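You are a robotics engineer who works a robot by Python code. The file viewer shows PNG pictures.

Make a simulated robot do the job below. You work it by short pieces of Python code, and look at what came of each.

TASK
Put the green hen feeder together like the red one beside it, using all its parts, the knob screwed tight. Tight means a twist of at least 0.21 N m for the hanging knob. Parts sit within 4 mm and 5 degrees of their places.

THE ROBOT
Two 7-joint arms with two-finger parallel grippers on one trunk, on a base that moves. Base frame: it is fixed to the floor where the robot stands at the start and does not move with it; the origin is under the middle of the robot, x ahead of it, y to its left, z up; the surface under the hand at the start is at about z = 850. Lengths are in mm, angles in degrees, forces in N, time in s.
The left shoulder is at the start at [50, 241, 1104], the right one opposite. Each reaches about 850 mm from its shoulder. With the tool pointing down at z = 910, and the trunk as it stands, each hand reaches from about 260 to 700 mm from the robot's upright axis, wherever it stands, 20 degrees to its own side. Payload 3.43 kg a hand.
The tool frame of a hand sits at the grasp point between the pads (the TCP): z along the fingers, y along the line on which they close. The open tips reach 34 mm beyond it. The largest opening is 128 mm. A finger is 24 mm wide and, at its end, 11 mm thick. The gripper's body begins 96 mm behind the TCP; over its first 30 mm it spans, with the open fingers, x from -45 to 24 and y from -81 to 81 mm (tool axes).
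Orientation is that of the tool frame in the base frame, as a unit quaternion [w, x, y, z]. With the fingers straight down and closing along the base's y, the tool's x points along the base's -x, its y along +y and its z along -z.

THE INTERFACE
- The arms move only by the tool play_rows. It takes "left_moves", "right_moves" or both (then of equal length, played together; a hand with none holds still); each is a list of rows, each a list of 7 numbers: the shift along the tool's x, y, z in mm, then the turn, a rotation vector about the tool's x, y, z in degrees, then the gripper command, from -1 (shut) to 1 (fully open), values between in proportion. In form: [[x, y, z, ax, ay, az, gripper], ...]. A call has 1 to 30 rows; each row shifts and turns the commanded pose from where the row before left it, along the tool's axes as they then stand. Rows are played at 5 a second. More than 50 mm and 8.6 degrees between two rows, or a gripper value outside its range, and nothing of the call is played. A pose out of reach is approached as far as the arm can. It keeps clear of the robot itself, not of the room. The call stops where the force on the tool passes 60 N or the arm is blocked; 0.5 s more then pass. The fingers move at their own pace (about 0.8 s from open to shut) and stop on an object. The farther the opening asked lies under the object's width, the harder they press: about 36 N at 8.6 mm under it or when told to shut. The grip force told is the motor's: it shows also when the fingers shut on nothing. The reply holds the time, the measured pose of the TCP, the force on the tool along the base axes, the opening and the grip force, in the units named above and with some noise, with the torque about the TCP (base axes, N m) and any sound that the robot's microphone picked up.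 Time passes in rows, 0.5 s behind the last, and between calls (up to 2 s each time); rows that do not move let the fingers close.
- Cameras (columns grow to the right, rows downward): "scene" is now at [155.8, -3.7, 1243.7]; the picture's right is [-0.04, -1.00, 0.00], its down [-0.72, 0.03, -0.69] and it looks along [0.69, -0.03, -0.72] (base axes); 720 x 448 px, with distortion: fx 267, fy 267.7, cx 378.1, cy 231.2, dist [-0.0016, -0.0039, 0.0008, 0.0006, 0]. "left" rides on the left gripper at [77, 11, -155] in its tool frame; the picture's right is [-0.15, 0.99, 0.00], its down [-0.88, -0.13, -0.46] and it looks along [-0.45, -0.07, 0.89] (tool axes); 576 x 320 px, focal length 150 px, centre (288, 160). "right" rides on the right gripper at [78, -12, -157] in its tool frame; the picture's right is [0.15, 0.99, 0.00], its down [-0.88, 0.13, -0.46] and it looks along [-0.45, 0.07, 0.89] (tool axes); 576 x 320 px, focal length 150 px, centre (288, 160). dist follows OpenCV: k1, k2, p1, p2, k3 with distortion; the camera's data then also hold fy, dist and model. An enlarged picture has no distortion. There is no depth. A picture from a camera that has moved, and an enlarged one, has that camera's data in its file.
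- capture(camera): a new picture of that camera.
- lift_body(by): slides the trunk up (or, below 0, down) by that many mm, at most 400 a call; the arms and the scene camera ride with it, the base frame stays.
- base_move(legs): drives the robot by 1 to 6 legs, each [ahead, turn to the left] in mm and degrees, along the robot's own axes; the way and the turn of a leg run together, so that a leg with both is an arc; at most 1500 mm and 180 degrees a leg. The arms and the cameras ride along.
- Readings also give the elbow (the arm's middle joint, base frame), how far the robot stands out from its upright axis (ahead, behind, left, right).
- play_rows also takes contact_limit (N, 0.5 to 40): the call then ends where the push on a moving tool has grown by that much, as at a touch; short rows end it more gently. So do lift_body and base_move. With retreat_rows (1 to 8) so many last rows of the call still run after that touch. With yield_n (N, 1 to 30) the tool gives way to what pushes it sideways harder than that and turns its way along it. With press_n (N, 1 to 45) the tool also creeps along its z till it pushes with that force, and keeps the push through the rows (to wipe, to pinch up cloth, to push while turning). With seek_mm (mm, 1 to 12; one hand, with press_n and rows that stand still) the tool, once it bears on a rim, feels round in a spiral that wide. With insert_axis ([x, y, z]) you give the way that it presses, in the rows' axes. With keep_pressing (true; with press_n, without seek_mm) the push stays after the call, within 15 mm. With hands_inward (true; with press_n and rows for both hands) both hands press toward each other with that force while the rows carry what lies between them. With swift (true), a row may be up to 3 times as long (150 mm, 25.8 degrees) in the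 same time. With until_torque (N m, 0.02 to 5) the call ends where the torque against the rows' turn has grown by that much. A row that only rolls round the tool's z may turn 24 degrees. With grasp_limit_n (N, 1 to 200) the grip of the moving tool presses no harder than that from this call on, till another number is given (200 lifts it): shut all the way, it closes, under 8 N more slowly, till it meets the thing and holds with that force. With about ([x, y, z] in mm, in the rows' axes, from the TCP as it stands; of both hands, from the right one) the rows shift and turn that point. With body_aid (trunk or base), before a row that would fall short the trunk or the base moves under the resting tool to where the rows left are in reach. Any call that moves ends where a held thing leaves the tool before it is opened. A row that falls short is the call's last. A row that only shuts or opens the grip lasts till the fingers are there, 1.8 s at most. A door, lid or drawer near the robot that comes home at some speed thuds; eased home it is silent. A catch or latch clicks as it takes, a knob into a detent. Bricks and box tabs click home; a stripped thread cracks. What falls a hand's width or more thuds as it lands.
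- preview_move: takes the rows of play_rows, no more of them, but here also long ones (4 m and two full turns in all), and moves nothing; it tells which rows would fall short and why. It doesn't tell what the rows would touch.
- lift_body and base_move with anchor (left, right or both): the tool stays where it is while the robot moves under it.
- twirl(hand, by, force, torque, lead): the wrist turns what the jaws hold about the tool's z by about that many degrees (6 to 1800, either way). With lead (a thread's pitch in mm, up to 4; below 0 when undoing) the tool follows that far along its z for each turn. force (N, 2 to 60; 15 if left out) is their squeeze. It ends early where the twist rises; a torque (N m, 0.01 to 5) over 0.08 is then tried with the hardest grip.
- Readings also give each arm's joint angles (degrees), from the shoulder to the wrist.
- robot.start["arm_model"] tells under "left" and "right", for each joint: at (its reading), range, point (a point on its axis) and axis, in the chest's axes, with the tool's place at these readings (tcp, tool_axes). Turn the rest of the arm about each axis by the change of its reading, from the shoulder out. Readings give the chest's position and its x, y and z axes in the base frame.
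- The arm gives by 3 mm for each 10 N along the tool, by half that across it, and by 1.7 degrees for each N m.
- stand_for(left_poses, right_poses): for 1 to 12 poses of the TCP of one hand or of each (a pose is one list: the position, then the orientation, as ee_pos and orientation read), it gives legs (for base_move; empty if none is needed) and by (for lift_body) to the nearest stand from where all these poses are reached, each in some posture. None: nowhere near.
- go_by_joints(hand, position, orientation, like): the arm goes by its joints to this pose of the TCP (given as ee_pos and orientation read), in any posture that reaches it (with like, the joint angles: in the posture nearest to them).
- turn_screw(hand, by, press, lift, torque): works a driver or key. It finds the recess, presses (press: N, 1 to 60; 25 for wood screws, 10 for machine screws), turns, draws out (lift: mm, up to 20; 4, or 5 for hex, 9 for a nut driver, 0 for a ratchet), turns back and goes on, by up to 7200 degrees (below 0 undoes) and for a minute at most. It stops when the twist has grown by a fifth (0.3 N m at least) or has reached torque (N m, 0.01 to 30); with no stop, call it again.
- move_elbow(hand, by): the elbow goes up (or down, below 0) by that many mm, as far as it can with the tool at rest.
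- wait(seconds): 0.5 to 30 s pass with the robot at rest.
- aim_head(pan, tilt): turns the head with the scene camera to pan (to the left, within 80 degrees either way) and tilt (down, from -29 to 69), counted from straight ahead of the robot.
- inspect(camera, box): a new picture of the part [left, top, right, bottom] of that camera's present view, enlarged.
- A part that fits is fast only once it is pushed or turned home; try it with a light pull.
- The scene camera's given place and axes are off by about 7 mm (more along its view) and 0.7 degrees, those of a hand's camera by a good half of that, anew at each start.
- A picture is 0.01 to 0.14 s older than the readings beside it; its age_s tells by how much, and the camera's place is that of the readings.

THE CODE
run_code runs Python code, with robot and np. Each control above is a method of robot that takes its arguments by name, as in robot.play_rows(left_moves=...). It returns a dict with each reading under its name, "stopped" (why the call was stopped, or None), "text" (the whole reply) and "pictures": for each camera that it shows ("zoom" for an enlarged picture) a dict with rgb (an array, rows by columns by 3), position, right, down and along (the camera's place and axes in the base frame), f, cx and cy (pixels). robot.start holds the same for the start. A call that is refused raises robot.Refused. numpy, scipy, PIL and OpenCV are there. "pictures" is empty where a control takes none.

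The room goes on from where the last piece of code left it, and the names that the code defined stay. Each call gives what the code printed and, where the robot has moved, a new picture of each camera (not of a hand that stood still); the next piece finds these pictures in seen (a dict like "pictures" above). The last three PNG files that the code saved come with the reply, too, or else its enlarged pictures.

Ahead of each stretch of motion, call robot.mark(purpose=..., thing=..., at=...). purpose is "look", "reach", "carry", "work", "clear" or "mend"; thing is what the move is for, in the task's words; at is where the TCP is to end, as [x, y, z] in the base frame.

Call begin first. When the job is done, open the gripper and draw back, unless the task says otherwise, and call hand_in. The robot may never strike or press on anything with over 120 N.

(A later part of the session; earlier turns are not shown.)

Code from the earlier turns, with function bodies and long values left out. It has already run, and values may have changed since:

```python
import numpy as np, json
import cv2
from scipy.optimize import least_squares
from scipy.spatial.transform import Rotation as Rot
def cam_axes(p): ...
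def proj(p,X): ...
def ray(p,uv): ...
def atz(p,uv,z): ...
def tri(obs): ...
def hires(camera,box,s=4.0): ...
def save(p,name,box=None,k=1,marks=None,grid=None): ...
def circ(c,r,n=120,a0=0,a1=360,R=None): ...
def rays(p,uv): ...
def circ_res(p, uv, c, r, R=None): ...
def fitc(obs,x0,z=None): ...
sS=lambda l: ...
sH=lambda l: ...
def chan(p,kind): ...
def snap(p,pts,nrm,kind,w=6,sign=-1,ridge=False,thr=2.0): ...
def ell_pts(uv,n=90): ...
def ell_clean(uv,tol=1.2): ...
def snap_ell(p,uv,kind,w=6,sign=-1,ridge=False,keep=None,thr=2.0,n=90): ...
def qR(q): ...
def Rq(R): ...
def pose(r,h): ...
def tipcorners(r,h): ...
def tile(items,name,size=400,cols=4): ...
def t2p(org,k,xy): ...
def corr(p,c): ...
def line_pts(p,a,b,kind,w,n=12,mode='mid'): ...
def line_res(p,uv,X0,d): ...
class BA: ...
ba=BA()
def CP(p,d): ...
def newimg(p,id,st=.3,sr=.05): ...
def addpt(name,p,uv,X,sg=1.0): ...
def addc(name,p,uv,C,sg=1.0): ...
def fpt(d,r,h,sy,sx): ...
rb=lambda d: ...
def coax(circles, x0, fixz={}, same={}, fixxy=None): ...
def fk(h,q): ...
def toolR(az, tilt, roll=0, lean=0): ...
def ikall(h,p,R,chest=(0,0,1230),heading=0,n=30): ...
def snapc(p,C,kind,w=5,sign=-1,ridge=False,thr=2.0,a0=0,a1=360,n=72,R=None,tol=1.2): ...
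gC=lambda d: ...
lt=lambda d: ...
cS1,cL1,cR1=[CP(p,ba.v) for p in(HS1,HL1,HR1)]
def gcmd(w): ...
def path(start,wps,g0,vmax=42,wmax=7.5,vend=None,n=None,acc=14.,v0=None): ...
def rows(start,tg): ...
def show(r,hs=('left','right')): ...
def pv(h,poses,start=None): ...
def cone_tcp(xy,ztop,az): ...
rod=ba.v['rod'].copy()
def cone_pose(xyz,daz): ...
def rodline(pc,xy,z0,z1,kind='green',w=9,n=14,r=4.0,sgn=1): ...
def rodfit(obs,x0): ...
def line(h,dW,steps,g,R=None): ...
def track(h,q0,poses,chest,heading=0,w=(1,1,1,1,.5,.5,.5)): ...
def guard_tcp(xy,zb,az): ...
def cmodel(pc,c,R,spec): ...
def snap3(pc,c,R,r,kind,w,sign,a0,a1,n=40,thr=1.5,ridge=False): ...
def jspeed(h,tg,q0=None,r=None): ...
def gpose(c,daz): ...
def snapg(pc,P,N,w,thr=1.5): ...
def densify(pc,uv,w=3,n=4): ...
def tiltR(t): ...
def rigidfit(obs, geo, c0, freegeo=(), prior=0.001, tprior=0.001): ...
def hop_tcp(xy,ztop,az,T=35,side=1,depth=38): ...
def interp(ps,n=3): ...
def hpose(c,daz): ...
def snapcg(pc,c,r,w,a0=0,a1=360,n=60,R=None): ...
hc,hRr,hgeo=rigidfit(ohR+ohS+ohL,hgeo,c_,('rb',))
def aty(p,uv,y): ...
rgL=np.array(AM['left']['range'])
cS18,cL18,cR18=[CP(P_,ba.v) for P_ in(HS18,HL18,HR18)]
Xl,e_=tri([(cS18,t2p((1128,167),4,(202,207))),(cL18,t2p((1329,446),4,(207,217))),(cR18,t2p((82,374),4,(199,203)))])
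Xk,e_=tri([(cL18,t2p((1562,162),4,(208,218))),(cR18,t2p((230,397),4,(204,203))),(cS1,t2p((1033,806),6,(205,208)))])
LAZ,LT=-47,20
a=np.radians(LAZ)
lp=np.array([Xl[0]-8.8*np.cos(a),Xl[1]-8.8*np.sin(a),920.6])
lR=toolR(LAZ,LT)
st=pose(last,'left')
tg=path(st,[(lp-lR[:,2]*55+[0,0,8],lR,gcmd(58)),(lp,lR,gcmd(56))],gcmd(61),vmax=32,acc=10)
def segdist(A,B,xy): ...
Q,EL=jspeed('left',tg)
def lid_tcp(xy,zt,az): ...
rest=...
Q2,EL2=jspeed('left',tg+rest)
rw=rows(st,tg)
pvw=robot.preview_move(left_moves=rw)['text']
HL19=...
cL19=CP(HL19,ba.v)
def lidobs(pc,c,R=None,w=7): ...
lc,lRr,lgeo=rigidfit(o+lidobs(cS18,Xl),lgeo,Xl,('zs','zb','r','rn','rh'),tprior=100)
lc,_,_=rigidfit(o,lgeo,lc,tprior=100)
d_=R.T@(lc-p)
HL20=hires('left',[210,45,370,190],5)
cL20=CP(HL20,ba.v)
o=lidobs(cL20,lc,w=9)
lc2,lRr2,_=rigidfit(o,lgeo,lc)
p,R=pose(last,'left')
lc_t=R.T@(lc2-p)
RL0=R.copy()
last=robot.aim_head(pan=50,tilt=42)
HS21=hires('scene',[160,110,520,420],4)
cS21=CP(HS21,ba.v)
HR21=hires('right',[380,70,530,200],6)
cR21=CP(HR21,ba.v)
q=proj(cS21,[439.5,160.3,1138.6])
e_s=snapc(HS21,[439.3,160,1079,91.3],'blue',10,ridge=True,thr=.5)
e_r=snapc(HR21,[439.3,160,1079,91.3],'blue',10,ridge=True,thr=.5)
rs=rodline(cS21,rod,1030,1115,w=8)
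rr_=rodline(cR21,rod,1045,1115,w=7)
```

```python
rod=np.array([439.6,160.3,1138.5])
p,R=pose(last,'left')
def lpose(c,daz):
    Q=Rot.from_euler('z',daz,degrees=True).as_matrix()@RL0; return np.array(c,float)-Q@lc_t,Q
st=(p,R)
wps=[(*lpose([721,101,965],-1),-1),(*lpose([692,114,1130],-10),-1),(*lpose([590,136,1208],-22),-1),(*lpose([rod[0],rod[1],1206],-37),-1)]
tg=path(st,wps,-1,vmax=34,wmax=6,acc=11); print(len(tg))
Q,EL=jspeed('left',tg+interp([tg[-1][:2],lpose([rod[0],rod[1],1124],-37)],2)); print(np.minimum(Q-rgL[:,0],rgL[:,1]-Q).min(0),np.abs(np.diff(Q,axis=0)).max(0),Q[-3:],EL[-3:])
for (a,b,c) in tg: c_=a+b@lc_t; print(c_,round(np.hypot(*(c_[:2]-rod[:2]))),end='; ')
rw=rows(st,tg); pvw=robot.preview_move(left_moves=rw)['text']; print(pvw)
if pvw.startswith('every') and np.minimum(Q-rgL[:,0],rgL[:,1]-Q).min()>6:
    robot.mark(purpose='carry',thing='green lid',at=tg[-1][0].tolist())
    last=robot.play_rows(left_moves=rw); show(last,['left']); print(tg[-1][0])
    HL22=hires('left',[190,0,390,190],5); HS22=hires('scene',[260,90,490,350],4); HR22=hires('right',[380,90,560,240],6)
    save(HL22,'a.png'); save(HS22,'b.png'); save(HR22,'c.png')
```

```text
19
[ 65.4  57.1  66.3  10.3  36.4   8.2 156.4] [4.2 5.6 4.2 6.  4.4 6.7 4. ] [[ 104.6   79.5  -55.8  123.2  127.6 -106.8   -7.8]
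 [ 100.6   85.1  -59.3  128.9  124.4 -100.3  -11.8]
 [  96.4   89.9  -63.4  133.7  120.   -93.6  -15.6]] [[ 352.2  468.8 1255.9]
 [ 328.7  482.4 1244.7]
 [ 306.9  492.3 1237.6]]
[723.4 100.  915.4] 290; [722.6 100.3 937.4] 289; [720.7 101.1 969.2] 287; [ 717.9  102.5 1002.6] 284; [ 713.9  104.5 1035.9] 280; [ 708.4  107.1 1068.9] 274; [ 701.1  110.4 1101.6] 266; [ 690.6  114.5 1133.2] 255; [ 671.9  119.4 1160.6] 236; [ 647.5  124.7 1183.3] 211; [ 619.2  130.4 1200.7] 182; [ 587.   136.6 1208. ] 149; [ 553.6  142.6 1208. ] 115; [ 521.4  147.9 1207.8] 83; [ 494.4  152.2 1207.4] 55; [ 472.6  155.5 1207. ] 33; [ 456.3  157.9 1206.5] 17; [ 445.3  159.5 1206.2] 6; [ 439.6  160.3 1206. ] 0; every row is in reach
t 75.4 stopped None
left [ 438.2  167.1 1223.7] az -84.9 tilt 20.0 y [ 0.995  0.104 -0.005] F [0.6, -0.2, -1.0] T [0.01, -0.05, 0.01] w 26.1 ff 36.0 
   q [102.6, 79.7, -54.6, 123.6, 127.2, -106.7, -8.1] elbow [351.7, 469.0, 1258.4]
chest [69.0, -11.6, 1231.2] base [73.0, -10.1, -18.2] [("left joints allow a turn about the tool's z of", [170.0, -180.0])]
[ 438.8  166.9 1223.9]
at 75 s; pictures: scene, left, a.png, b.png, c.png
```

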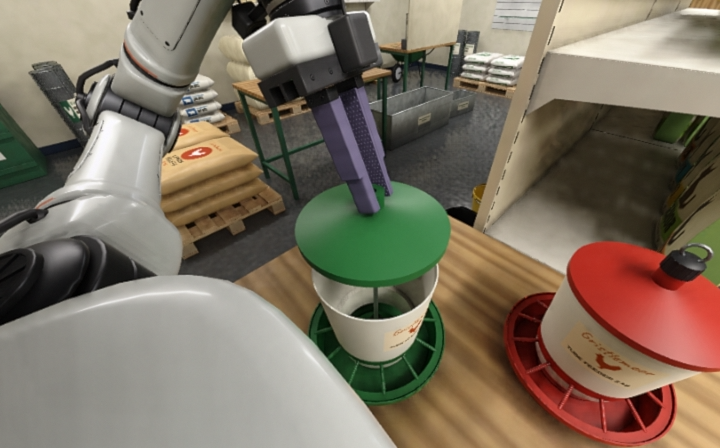

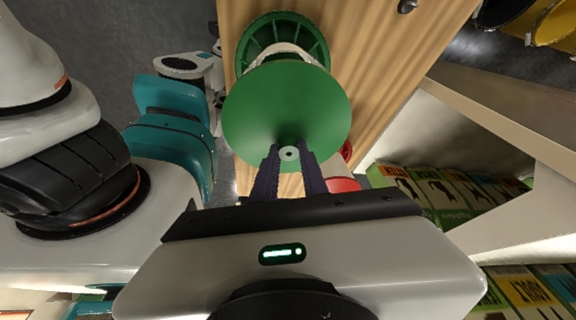

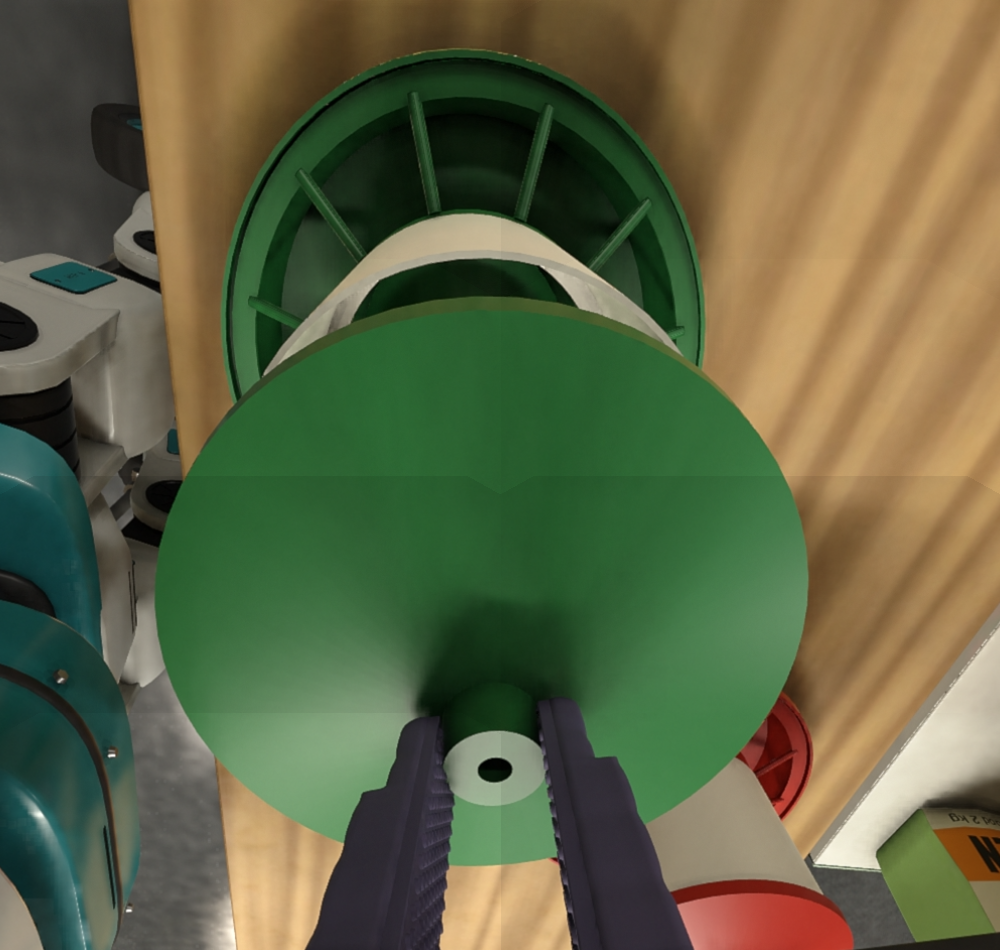

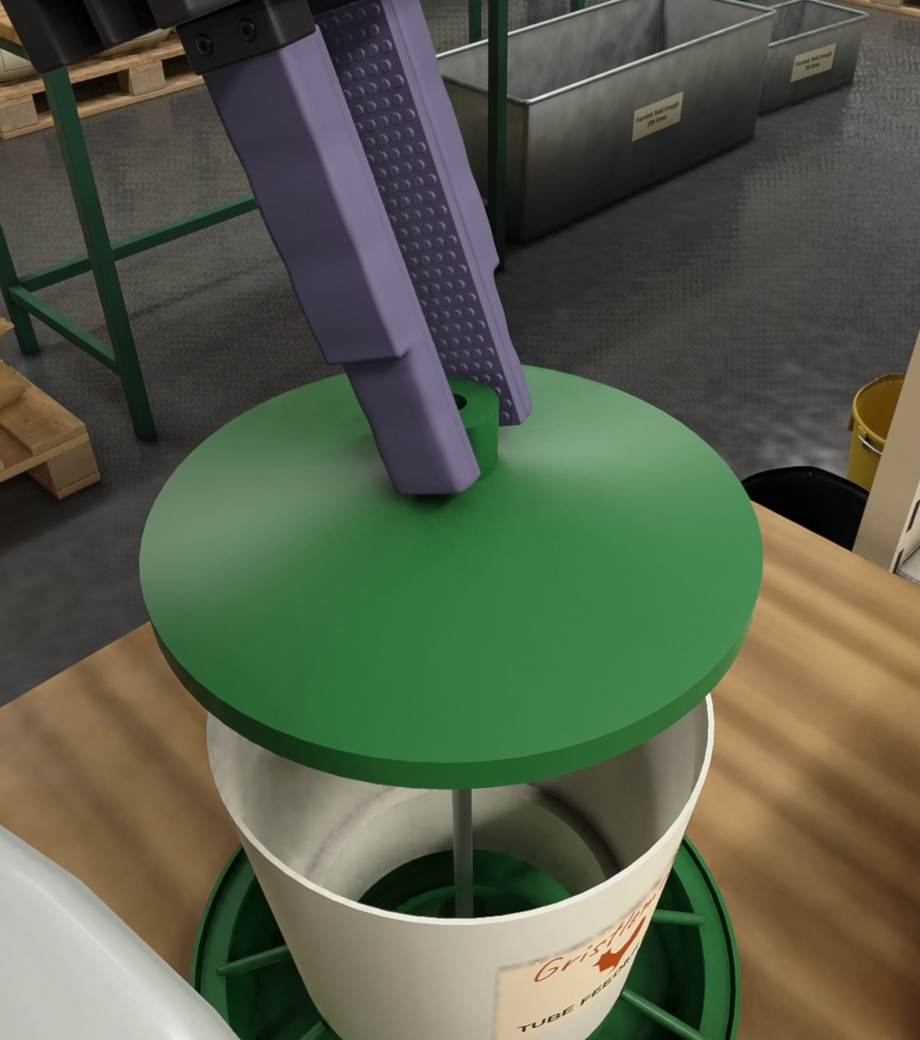

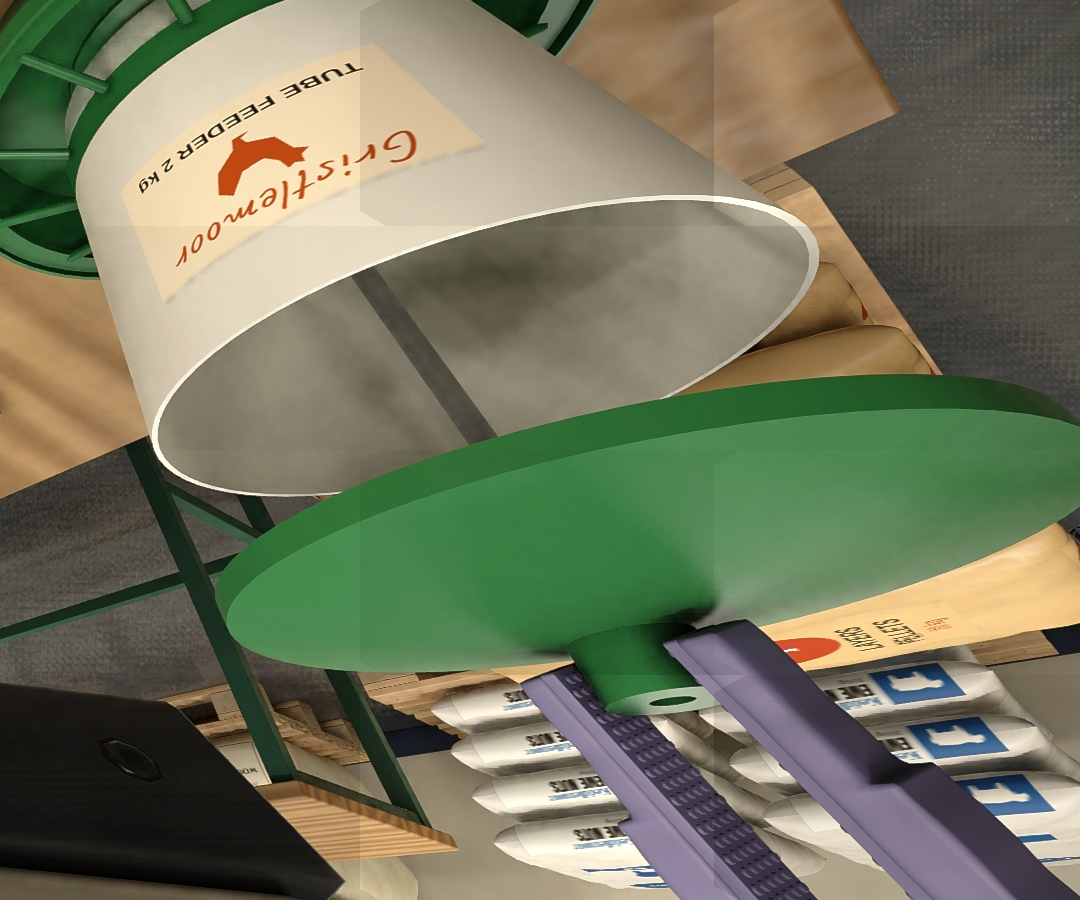

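```python
for P_,i in((HR22,'R22'),(HS22,'S22'),(HL22,'L22')): newimg(P_,i,.5,.08)
cR22,cS22,cL22=[CP(P_,ba.v) for P_ in(HR22,HS22,HL22)]
p,R=pose(last,'left'); c_=p+R@lc_t; print('kin',c_)
oL_=lidobs(cL22,c_,w=8)
oS_=[(cS22,densify(cS22,[(330,381),(230,430),(165,490),(140,560),(160,630),(230,705),(340,750),(450,763),(570,745),(680,695),(750,620),(763,560),(735,475),(660,411),(560,372)],4),'zs','r'),
     (cS22,densify(cS22,[(165,665),(230,730),(340,777),(450,790),(570,772),(680,720)],4),'zb','r')]
oR_=[(cR22,densify(cR22,[(400,671),(280,659),(228,622),(280,560),(420,497),(600,446),(800,413),(950,410),(1060,431)],4),'zs','r'),(cR22,densify(cR22,[(240,552),(330,497),(480,440),(650,398),(800,378),(930,375),(1040,392)],4),'zb','r'),
     (cR22,densify(cR22,[(960,575),(850,606),(780,621)],4),'zs','r')]
for nm,o in(('L',oL_),('S',oS_),('R',oR_)): print(nm,end=' '); rigidfit(o,lgeo,c_)
lc3,lR3,_=rigidfit(oL_+oS_+oR_,lgeo,c_); print('bore entry',lc3+lR3[:,2]*-22)
e_s=snapc(HS22,[439.3,160,1079,91.3],'blue',10,ridge=True,thr=.5,a0=110,a1=320); e_r=snapc(HR22,[439.3,160,1079,91.3],'blue',10,ridge=True,thr=.5,a0=130,a1=400)
print('rim S',end=' ');rigidfit([(cS22,e_s,'z0','r')],hgeo,[439.3,160,1079],tprior=100); print('rim R',end=' ');rigidfit([(cR22,e_r,'z0','r')],hgeo,[439.3,160,1079],tprior=100)
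rs=rodline(cS22,rod,915,965,w=8); rr_=rodline(cR22,rod,1040,1090,w=7); print(rs[:,2],rr_[:,2],rodfit([(cS22,rs),(cR22,rr_)],rod[:2]))
Xb=tri([(cL22,(495,769.5)),(cR22,(673,701.5))]); print('bore',Xb)
for nm,pc,uv,b in(('R',cR22,rr_,(673,701.5)),):
    print('bore off rod line px',line_res(pc,[b],[*rodfit([(cS22,rs),(cR22,rr_)],rod[:2])[0],1000],[0,0,1]))
```

```text
kin [ 438.9  160.6 1205.8]
L c [439.48, 159.54, 1206.96] tilt [0.03, 0.24] {} med 0.16
S c [438.61, 161.05, 1205.92] tilt [0.16, 0.35] {} med 0.22
R c [439.71, 160.19, 1206.4] tilt [0.19, 0.51] {} med 0.36
c [439.4, 159.47, 1206.82] tilt [0.12, 0.27] {} med 0.61
bore entry [ 439.3  159.5 1184.8]
rim S c [440.21, 161.19, 1078.24] tilt [-0.0, 0.0] {} med 0.21
rim R c [440.18, 160.27, 1078.77] tilt [-0.0, 0.0] {} med 0.32
[3.5 3.5 3.8 4.  4.1 4.1 4.1 4.1 4.1 4.1 4.1 4.2 4.1 4.2] [3.8 3.8 3.9 3.9 3.9 3.9 3.9 3.9 3.9 3.9 3.9 3.9 3.9 3.9] (array([440.1, 160.8]), np.float64(0.08053020279884138))
bore (array([ 439.5,  159.7, 1207.1]), [0.1, 0.1])
bore off rod line px [1.5]
at 75 s; pictures: none, as the robot has not moved
```

```python
p,R=pose(last,'left'); Rl=tiltR([-.12,-.3])@R; c_=p+R@lc_t
tg=[(c_+[0.9,0.4,-dz]-Rl@lc_t,Rl,-1) for dz in(8,18,28,38,44,49,54,62,69,74,78,81,83,85,87)]
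rw=rows((p,R),tg)
robot.mark(purpose='carry',thing='green lid',at=tg[-3][0].tolist())
last=robot.play_rows(left_moves=rw,contact_limit=4); show(last,['left'])
p,R=pose(last,'left'); print(p+R@lc_t)
HL23=hires('left',[190,0,390,190],5); HS23=hires('scene',[260,150,490,410],4); HR23=hires('right',[380,70,560,220],6)
save(HL23,'a.png'); save(HS23,'b.png'); save(HR23,'c.png')
```

```text
t 78.2 stopped stopped in row 8 (left hand): the force on the tool changed by as much as was asked; the commanded pose now lies on the row's line, as far along as the tool got
left [ 440.9  166.4 1173.3] az -84.7 tilt 20.0 y [ 0.995  0.104 -0.004] F [0.1, 0.7, -0.7] T [0.02, 0.01, -0.03] w 26.1 ff 36.3 
   q [95.8, 86.0, -57.2, 129.7, 122.7, -98.9, -13.2] elbow [323.4, 484.0, 1244.1]
chest [68.8, -11.5, 1231.2] base [73.0, -10.1, -18.2] [("left joints allow a turn about the tool's z of", [160.0, -180.0]), ('stopped in row 8 (left hand)', "the force on the tool changed by as much as was asked; the commanded pose now lies on the row's line, as far along as the tool got")]
[ 441.7  159.9 1155.4]
at 78 s; pictures: scene, left, a.png, b.png, c.png
```

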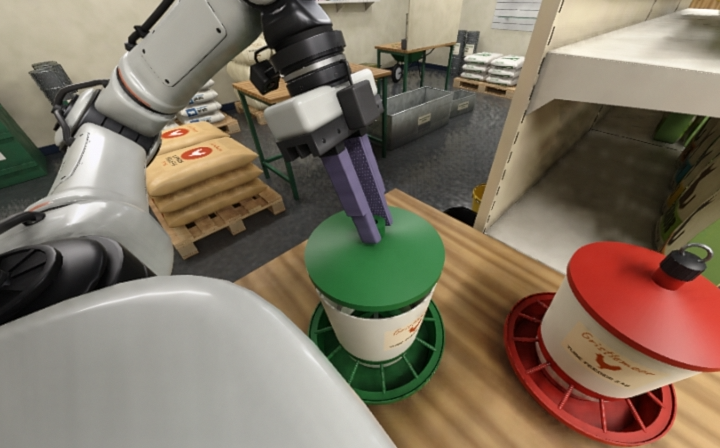

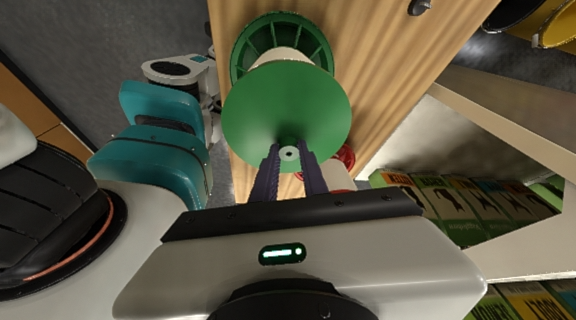

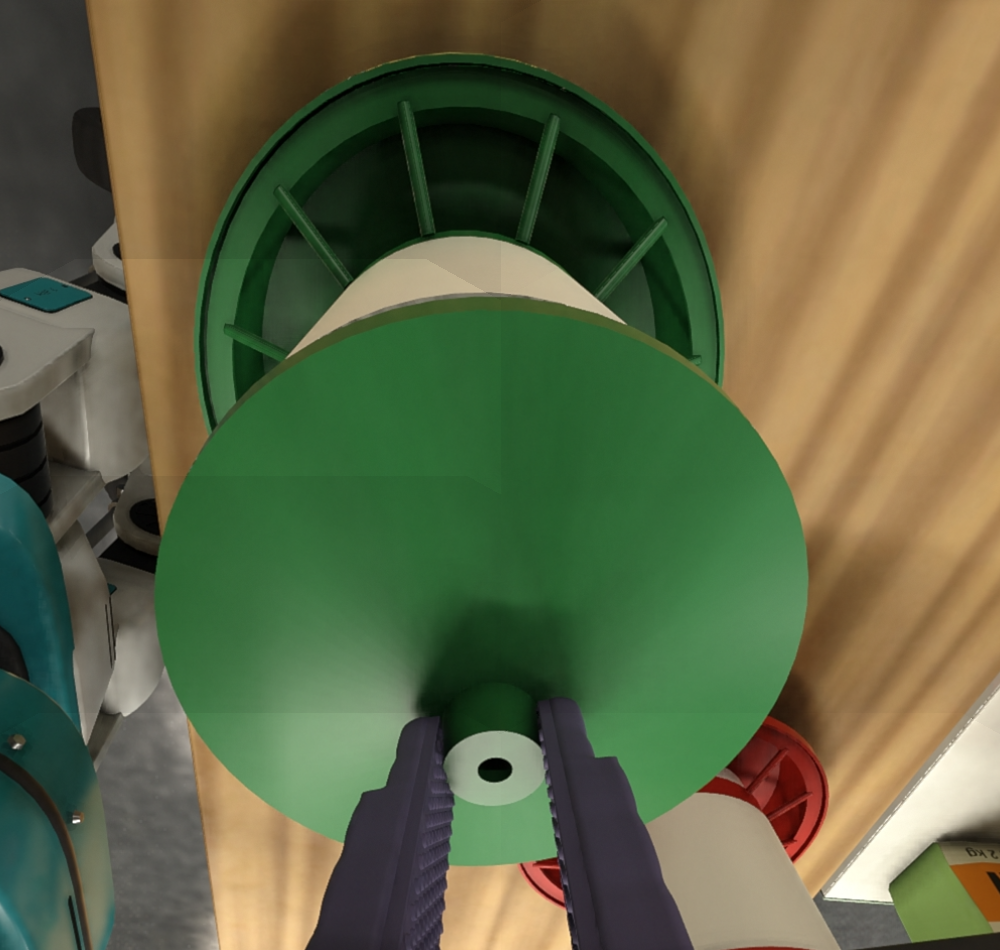

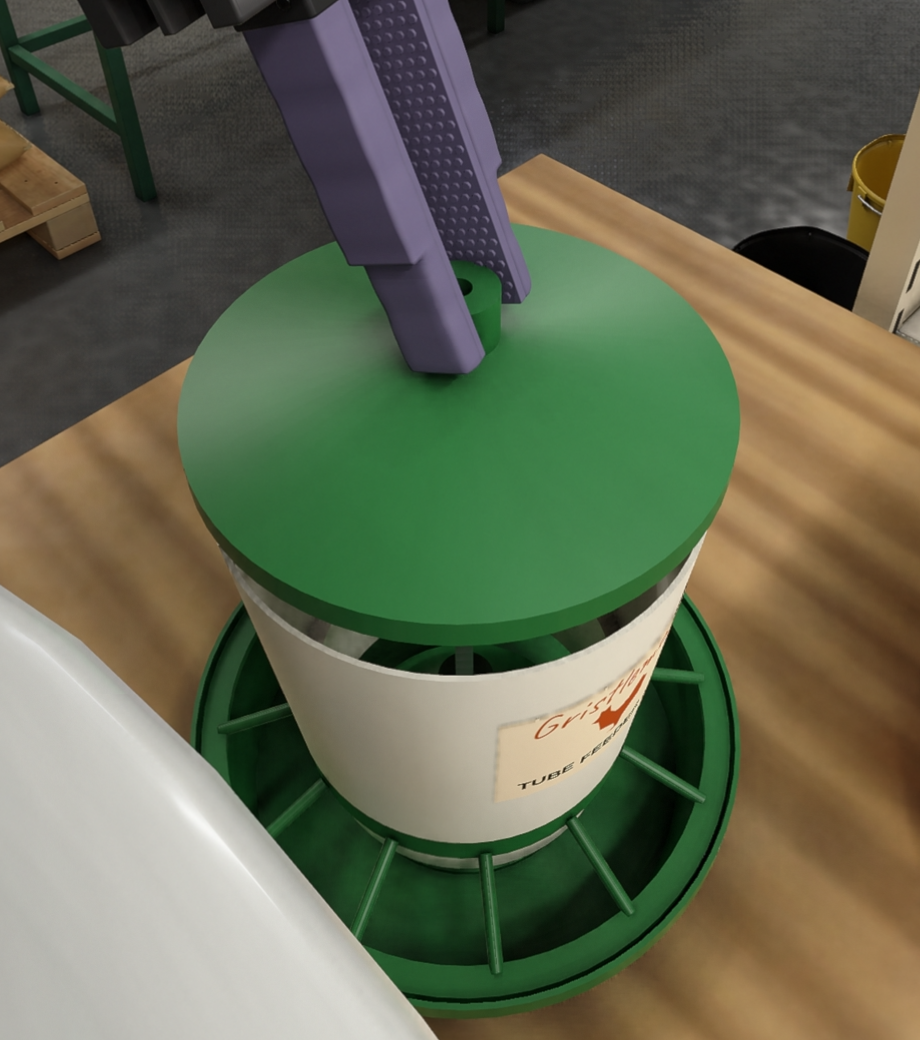

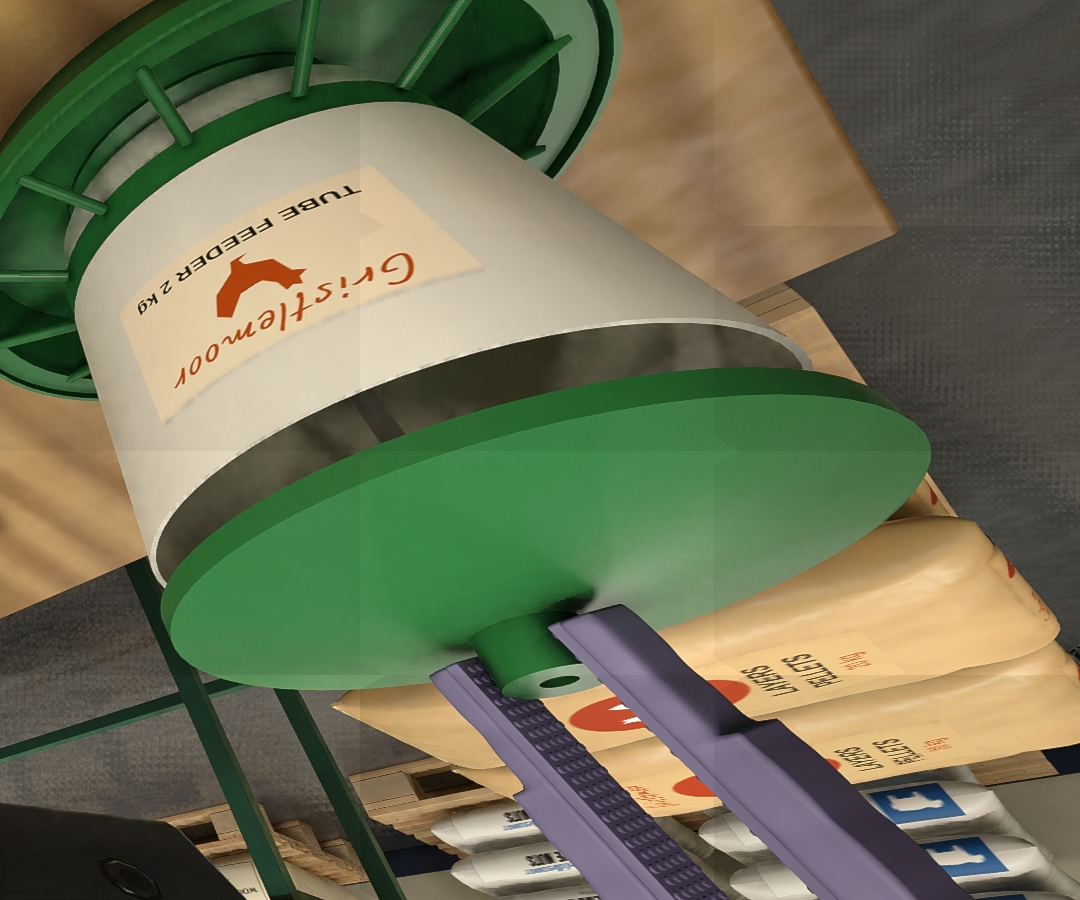

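```python
for P_,i in((HR23,'R23'),(HS23,'S23'),(HL23,'L23')): newimg(P_,i,.5,.08)
cR23,cS23,cL23=[CP(P_,ba.v) for P_ in(HR23,HS23,HL23)]
p,R=pose(last,'left'); c_=p+R@lc_t; print('kin',c_)
oL_=lidobs(cL23,c_,w=8)
oS_=[(cS23,densify(cS23,[(330,244),(250,290),(195,355),(178,420),(200,495),(260,565),(360,613),(460,625),(570,607),(670,550),(725,480),(740,415),(715,335),(650,271),(540,228)],4),'zs','r'),
     (cS23,densify(cS23,[(205,525),(260,585),(360,634),(460,646),(570,628),(670,572)],4),'zb','r')]
oR_=[(cR23,densify(cR23,[(400,688),(280,688),(195,670),(171,630),(220,565),(350,494),(520,434),(700,399),(830,398),(910,423),(931,460),(880,522),(780,582),(680,622)],4),'zs','r'),(cR23,densify(cR23,[(175,570),(260,503),(400,436),(560,389),(720,367),(830,373),(890,398)],4),'zb','r')]
for nm,o in(('L',oL_),('S',oS_),('R',oR_)): print(nm,end=' '); rigidfit(o,lgeo,c_)
lc3,lR3,_=rigidfit(oL_+oS_+oR_,lgeo,c_)
e_s=snapc(HS23,[439.3,160,1079,91.3],'blue',10,ridge=True,thr=.5,a0=150,a1=280); e_r=snapc(HR23,[439.3,160,1079,91.3],'blue',10,ridge=True,thr=.5,a0=150,a1=350)
print('rim S',end=' ');rigidfit([(cS23,e_s,'z0','r')],hgeo,[439.3,160,1079],tprior=100); print('rim R',end=' ');rigidfit([(cR23,e_r,'z0','r')],hgeo,[439.3,160,1079],tprior=100)
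rr_=rodline(cR23,rod,1035,1050,w=7,n=5); print(rr_[:,2], line_res(cR23,rr_[:,:2],rod,[0,0,1]), line_res(cR23,[(560,682)],rod,[0,0,1]), 'px/mm',np.linalg.norm(np.diff(proj(cR23,[lc3,lc3+[-.94,.34,0]]),axis=0)))
print(tri([(cL23,(495,769.5)),(cR23,(560,682))]))
def diffimg(A,B,box):
    l,t,r_,b=box; a=cv2.cvtColor(A['rgb'],cv2.COLOR_RGB2GRAY).astype(np.float32); 
    return a[t:b,l:r_]
```

```text
kin [ 441.7  159.9 1155.4]
L c [442.89, 160.98, 1158.61] tilt [0.26, 0.14] {} med 0.19
S c [441.37, 161.32, 1156.87] tilt [0.15, 0.19] {} med 0.11
R c [442.09, 160.03, 1157.75] tilt [0.16, 0.32] {} med 0.19
c [442.14, 160.49, 1157.55] tilt [0.22, 0.2] {} med 0.92
rim S c [442.39, 162.05, 1076.15] tilt [-0.0, -0.0] {} med 0.11
rim R c [440.95, 159.97, 1079.53] tilt [0.0, 0.0] {} med 0.32
[3.7 3.8 3.9 3.8 4.1] [-3.1 -2.7 -2.8 -2.5 -3.1] [-9.] px/mm 4.282333803993782
(array([ 442.6,  160.6, 1158.1]), [0.5, 0.5])
at 78 s; pictures: none, as the robot has not moved
```

```python
p,R=pose(last,'left')
rw=line('left',[-1.7,0,0.3],[1],-1)+line('left',[0,0,-1],[2,3,4,5,5,5,4,3,2,2,2],-1)
robot.mark(purpose='carry',thing='green lid',at=(p+[-1.7,0,-32]).tolist())
last=robot.play_rows(left_moves=rw,contact_limit=5); show(last,['left'])
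p,R=pose(last,'left'); print(p+R@lc_t)
HL24=hires('left',[190,0,390,190],5); HS24=hires('scene',[260,150,490,410],4); HR24=hires('right',[380,70,560,220],6)
save(HL24,'a.png'); save(HS24,'b.png'); save(HR24,'c.png')
```

```text
t 81.3 stopped stopped in row 12 (left hand): the force on the tool changed by as much as was asked; the commanded pose now lies on the row's line, as far along as the tool got
left [ 437.5  166.7 1142. ] az -84.0 tilt 20.3 y [ 0.994  0.106 -0.   ] F [-1.0, -0.4, 1.2] T [0.16, 0.06, 0.03] w 26.1 ff 35.6 
   q [91.6, 90.4, -59.7, 134.0, 119.4, -93.0, -16.2] elbow [304.1, 493.3, 1238.5]
chest [68.7, -11.6, 1231.1] base [73.0, -10.1, -18.2] [("left joints allow a turn about the tool's z of", [150.0, -180.0]), ('stopped in row 12 (left hand)', "the force on the tool changed by as much as was asked; the commanded pose now lies on the row's line, as far along as the tool got")]
[ 438.3  160.1 1124.1]
at 81 s; pictures: scene, left, a.png, b.png, c.png
```

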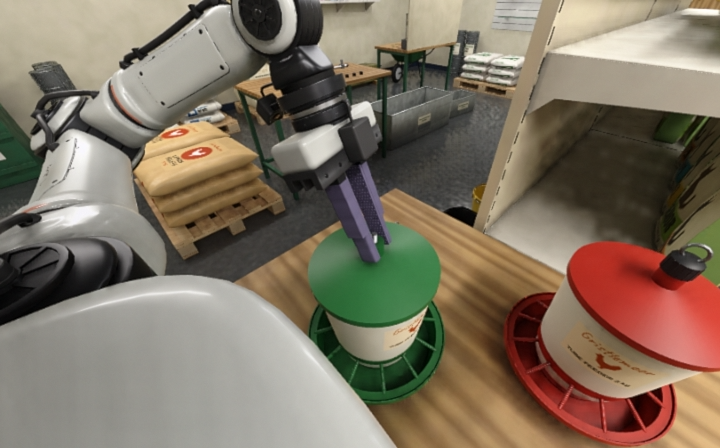

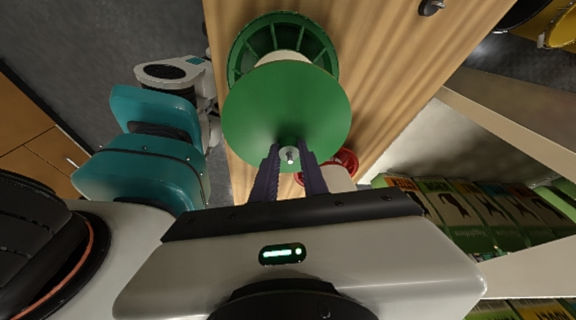

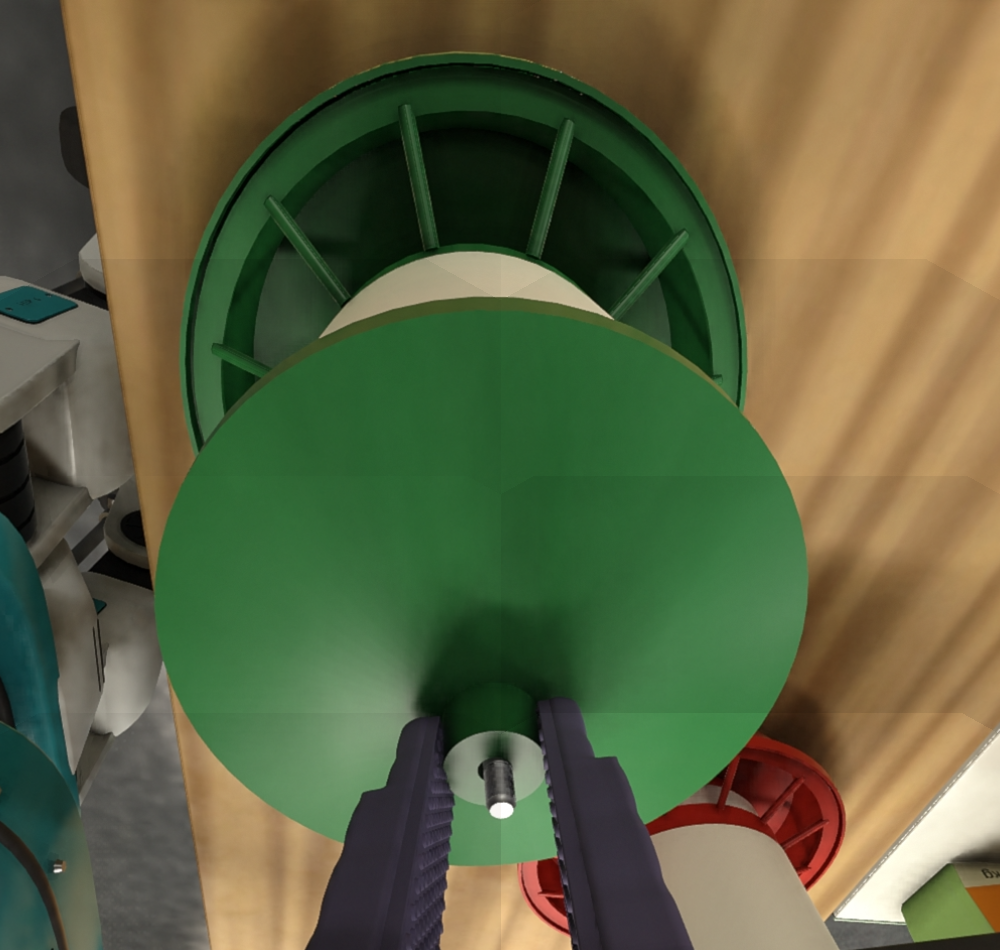

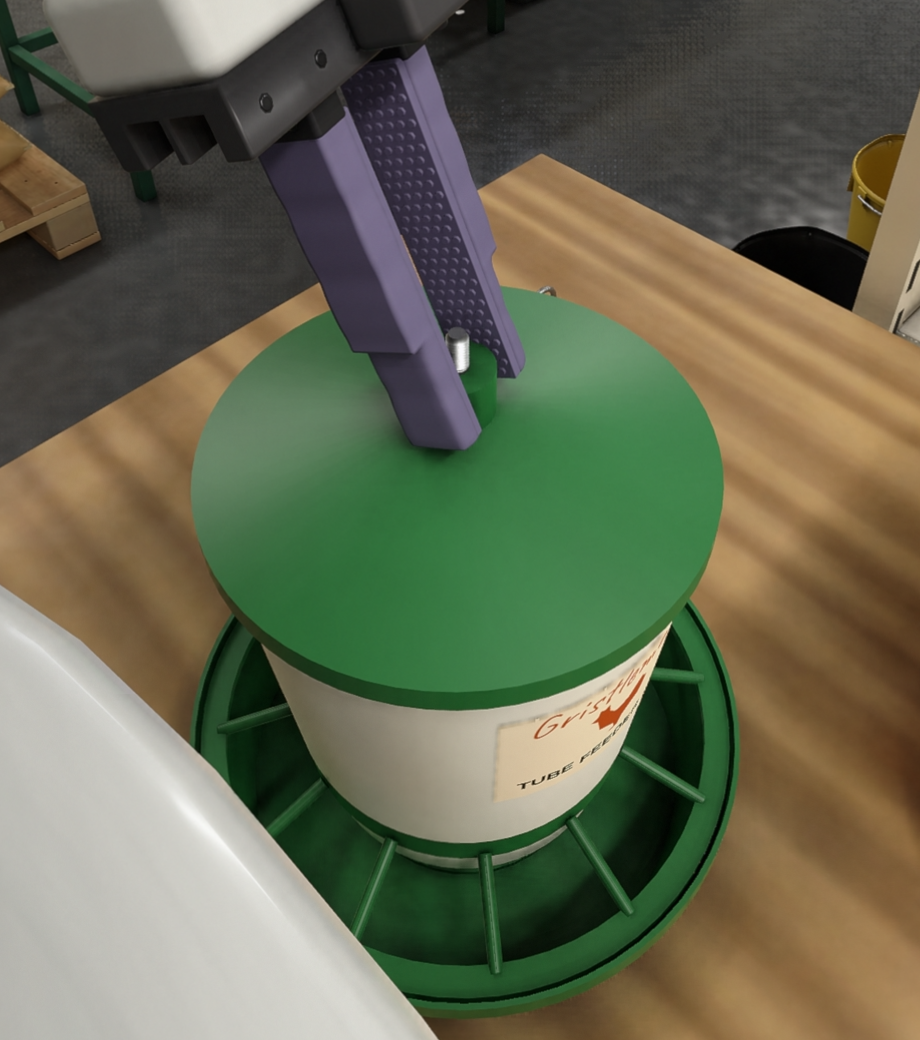

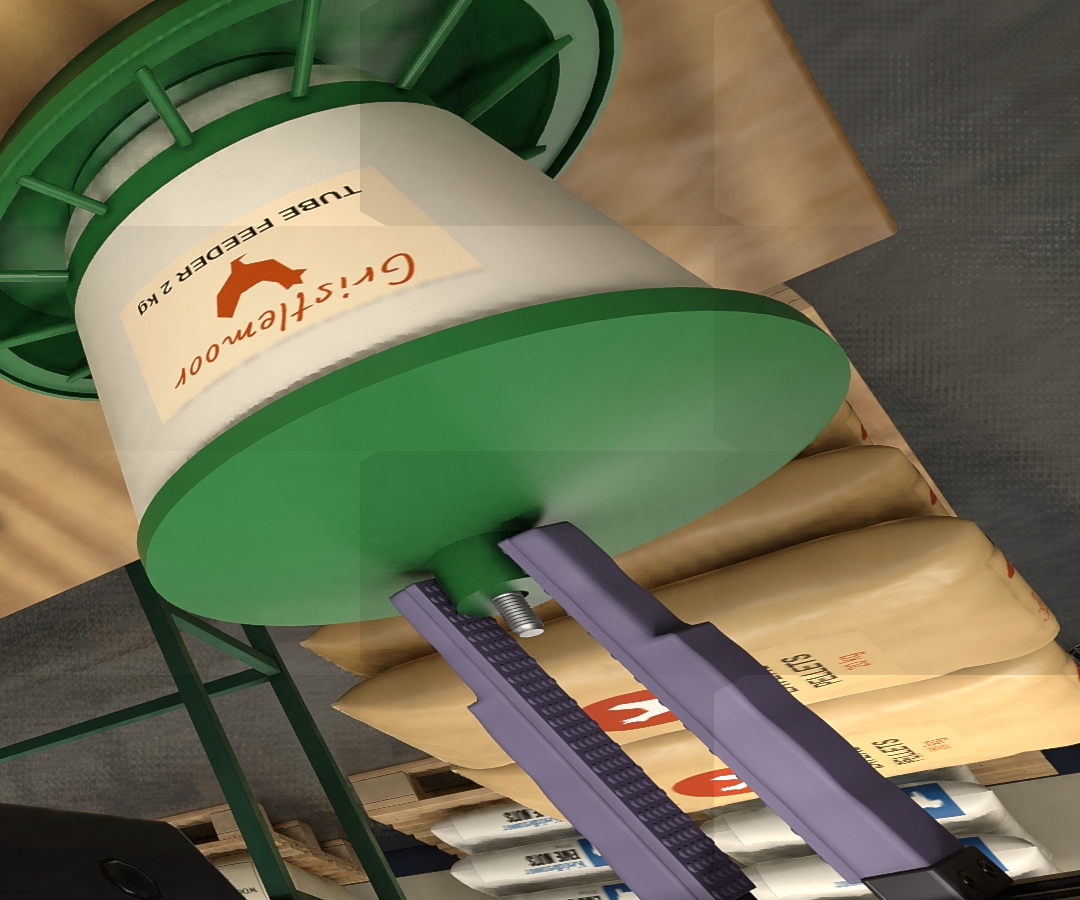

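```python
p,R=pose(last,'left'); st=(p,R)
KAZ=-25; kp=np.array([738.3,284.2,887.]); kR=toolR(KAZ,0)
wps=[(p+[2,4,58],R,gcmd(52)),([560,225,1195],toolR(-62,14),gcmd(58)),([705,278,1060],toolR(-33,4),gcmd(60)),(kp+[0,0,55],kR,gcmd(60)),(kp,kR,gcmd(58))]
tg=[(p,R,gcmd(48))]+path(st,wps,gcmd(48),vmax=36,wmax=6.5,acc=11)
rest=interp([(kp,kR),(np.array([720,280,1080.]),toolR(-30,0)),(np.array([590,225,1195.]),toolR(-42,0)),(np.array([*rod[:2],1185]),toolR(-55,0)),(np.array([*rod[:2],1160]),toolR(-55,0))],3)
Q,EL=jspeed('left',tg+rest)
for (a,b,c),q,e in zip(tg+rest,Q[1:],EL): print(a,q,e)
rw=rows(st,tg); pvw=robot.preview_move(left_moves=rw)['text']; print(len(rw),pvw)
pv('left',[(a,b) for a,b,c in (tg[::2]+rest)])
```

```text
[ 437.5  166.7 1142. ] [ 91.6  90.5 -59.7 133.9 119.4 -93.  -16.2] [ 302.   492.  1241.6]
[ 437.5  166.8 1152.8] [ 92.8  89.3 -58.5 132.8 120.7 -94.9 -15.2] [ 307.5  489.8 1242.5]
[ 437.9  167.5 1173.5] [ 95.1  86.9 -56.5 130.4 122.8 -98.5 -13.4] [ 318.6  485.  1245. ]
[ 442.5  172.9 1199.9] [  97.7   83.9  -54.3  126.1  124.7 -103.4  -11.8] [ 331.8  478.4 1249.2]
[ 473.4  188.  1199.1] [  96.8   82.8  -55.4  121.3  119.9 -105.6  -11.4] [ 337.6  475.5 1248.8]
[ 504.8  201.9 1198. ] [  96.    80.9  -56.5  116.1  114.7 -107.6  -10.4] [ 347.   470.2 1248.9]
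[ 536.4  215.3 1196.5] [  95.5   78.5  -57.5  110.5  109.5 -109.5   -9.3] [ 358.6  463.1 1249.2]
[ 567.9  228.2 1193.9] [  95.    75.6  -58.6  104.4  104.2 -111.2   -8.3] [ 371.7  454.3 1249.6]
[ 597.8  240.1 1182.2] [  93.8   73.3  -60.1   98.9   99.  -111.3   -7.7] [ 382.4  446.4 1248.1]
[ 624.6  250.6 1163.4] [  92.1   71.4  -61.9   93.9   94.5 -110.    -7.2] [ 391.1  439.5 1244.8]
[ 648.7  259.7 1140.7] [  90.2   69.5  -63.7   89.    90.7 -108.1   -6.6] [ 399.4  432.5 1240.4]
[ 670.4  267.5 1115.2] [  88.2   67.4  -65.5   84.    87.6 -105.8   -6. ] [ 408.   424.6 1235. ]
[ 689.7  273.9 1087.5] [  86.1   65.1  -67.2   78.9   85.  -103.2   -5.4] [ 416.9  415.7 1228.8]
[ 706.1  278.2 1057.6] [  83.9   62.6  -68.8   73.7   83.1 -100.4   -4.8] [ 425.9  405.6 1221.4]
[ 719.7  280.9 1026.1] [ 81.7  59.8 -70.4  68.3  81.6 -97.6  -4.3] [ 435.  394. 1213.]
[730.4 282.9 993.8] [ 79.5  57.  -71.8  62.8  80.7 -94.6  -4.3] [ 443.2  381.8 1203.5]
[736.7 283.9 964. ] [ 77.3  54.8 -73.   58.6  80.4 -91.6  -4.6] [ 448.5  372.4 1194. ]
[738.3 284.2 938.6] [ 75.1  53.8 -73.9  56.7  80.5 -88.6  -5. ] [ 449.8  368.3 1185.5]
[738.3 284.2 918.2] [ 73.3  53.2 -74.6  55.6  80.7 -86.   -5.4] [ 450.   365.9 1178.4]
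[738.3 284.2 902.8] [ 72.   52.6 -75.1  54.5  80.9 -84.1  -5.8] [ 450.3  363.6 1173. ]
[738.3 284.2 892.4] [ 71.1  52.1 -75.5  53.6  81.1 -82.8  -6.1] [ 450.7  361.6 1169.2]
[738.3 284.2 887. ] [ 70.7  51.8 -75.7  53.2  81.1 -82.1  -6.3] [ 450.9  360.5 1167.3]
[732.2 282.8 951.3] [ 75.8  55.3 -73.3  59.9  80.6 -90.2  -5. ] [ 446.   375.  1189.5]
[ 726.1  281.4 1015.7] [ 81.5  56.6 -70.8  63.1  80.3 -98.6  -5.2] [ 445.1  380.  1210. ]
[ 720.  280. 1080.] [  87.8   55.9  -68.2   63.    79.5 -107.1   -6.5] [ 448.3  376.8 1231.2]
[ 676.7  261.7 1118.3] [  89.9   60.3  -66.2   76.4   84.1 -113.    -0.9] [ 433.8  396.2 1238.9]
[ 633.3  243.3 1156.7] [  93.    62.4  -63.8   86.3   89.6 -118.8    4.3] [ 425.5  405.5 1248.1]
[ 590.  225. 1195.] [  96.8   62.6  -61.1   93.7   96.3 -124.5   10.1] [ 423.2  406.9 1259.3]
[ 539.9  203.4 1191.7] [  96.8   65.2  -60.3  105.8  104.4 -123.4   17.6] [ 413.6  417.4 1258.3]
[ 489.7  181.9 1188.3] [  97.8   66.   -59.2  116.3  112.2 -121.7   25.1] [ 409.9  420.9 1260.4]
[ 439.6  160.3 1185. ] [  99.6   64.8  -58.1  125.5  119.8 -119.2   33. ] [ 413.3  416.6 1266. ]
[ 439.6  160.3 1176.7] [  98.6   65.6  -58.6  126.5  118.9 -118.1   32.5] [ 411.   419.4 1262.9]
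[ 439.6  160.3 1168.3] [  97.7   66.4  -59.1  127.6  117.9 -117.    32.1] [ 408.6  422.2 1260. ]
[ 439.6  160.3 1160. ] [  96.7   67.1  -59.7  128.6  116.8 -115.9   31.7] [ 406.3  424.8 1257.1]
22 every row is in reach
every row is in reach
at 81 s; pictures: scene
```

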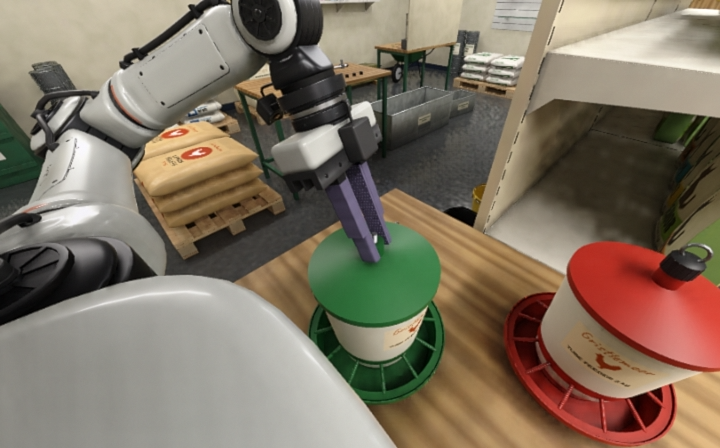

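```python
chest=np.array(last['chest position']); hd=last['robot x, y, heading'][2]
def swivel(h,q0,pose_,ez):
    Rc=Rot.from_euler('z',hd,degrees=True).as_matrix(); pc=Rc.T@(pose_[0]-chest); Rl=Rc.T@pose_[1]
    f=lambda x:(lambda a:np.r_[a[0]-pc,Rot.from_matrix(a[1]@Rl.T).as_rotvec()*200,a[2][3][2]+chest[2]-ez,.01*(x-q0)])(fk(h,x))
    return least_squares(f,q0).x
hov=(kp+[0,0,45],kR); q0=Q[18]
for dz in(40,60,80):
    q1=swivel('left',q0,hov,1183+dz)
    Q3,EL3=jspeed('left',interp([hov,(kp,kR)],2)+rest,q0=q1); print(dz,q1); print('   ',Q3[-7],Q3[-4],EL3[-4],Q3[-1],EL3[-1], Q3[:,5].min())
wps=[(p+[2,4,58],R,gcmd(52)),([565,228,1190],toolR(-64,22),gcmd(58)),([705,278,1060],toolR(-36,7),gcmd(60)),(hov[0],kR,gcmd(58))]
tg=[(p,R,gcmd(48))]+path(st,wps,gcmd(48),vmax=36,wmax=6.5,acc=11)
Q,EL=jspeed('left',tg); print(np.minimum(Q-rgL[:,0],rgL[:,1]-Q).min(0))
rw=rows(st,tg); pvw=robot.preview_move(left_moves=rw)['text']; print(len(rw),pvw)
if pvw.startswith('every'):
    robot.mark(purpose='clear',thing='green lid',at=p.tolist())
    last=robot.play_rows(left_moves=rw[:1])
    robot.mark(purpose='reach',thing='hanging knob',at=hov[0].tolist())
    last=robot.play_rows(left_moves=rw[1:]); show(last,['left']); print(hov[0])
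    HL25=hires('left',[230,70,350,190],6); HS25=hires('scene',[290,150,460,410],5)
    save(HL25,'a.png',k=1.4); save(HS25,'b.png',k=.9)
```

```text
40 [  88.8   53.9 -101.8   56.4   96.6  -79.    -4.9]
    [ 116.1   65.   -87.1   93.7  103.7 -115.5    8.3] [ 121.    67.9  -82.7  125.5  122.1 -111.2   27.7] [ 387.7  431.8 1302.8] [ 118.7   69.7  -84.6  128.6  119.1 -108.2   27.3] [ 384.3  437.4 1293.2] -115.5069523103335
60 [  95.8   52.5 -115.8   56.4  105.1  -74.5   -5.8]
    [ 126.6   64.7 -100.9   93.7  107.4 -111.1    6.9] [ 132.6   67.9  -95.9  125.5  123.4 -107.4   25.1] [ 374.6  436.2 1320.9] [ 130.5   69.7  -97.8  128.6  120.3 -104.5   25.1] [ 373.1  440.9 1311. ] -111.0764819710118
80 [ 102.1   49.9 -129.7   56.4  114.5  -70.    -7.5]
    [ 137.6   63.1 -115.7   93.7  111.5 -106.1    5.1] [ 145.    66.8 -110.1  125.5  125.  -103.2   22.2] [ 359.4  438.9 1341.2] [ 143.1   68.5 -111.9  128.6  121.9 -100.4   22.6] [ 359.9  442.9 1331.3] -106.3403975188072
[ 72.5  56.5  72.3  10.   39.6  11.7 155.8]
20 every row is in reach
t 87.1 stopped None
left [739.6 283.1 931.2] az 5.7 tilt 0.4 y [0.429 0.903 0.003] F [-0.4, -0.1, 0.1] T [-0.01, 0.02, -0.02] w 58.1 ff 0.2 
   q [75.1, 53.9, -74.0, 57.4, 80.5, -88.3, -4.8] elbow [450.3, 369.6, 1177.8]
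chest [70.2, -11.4, 1223.7] base [73.0, -10.1, -18.2] [("left joints allow a turn about the tool's z of", [160.0, -170.0])]
[738.3 284.2 932. ]
at 87 s; pictures: scene, left, a.png, b.png
```

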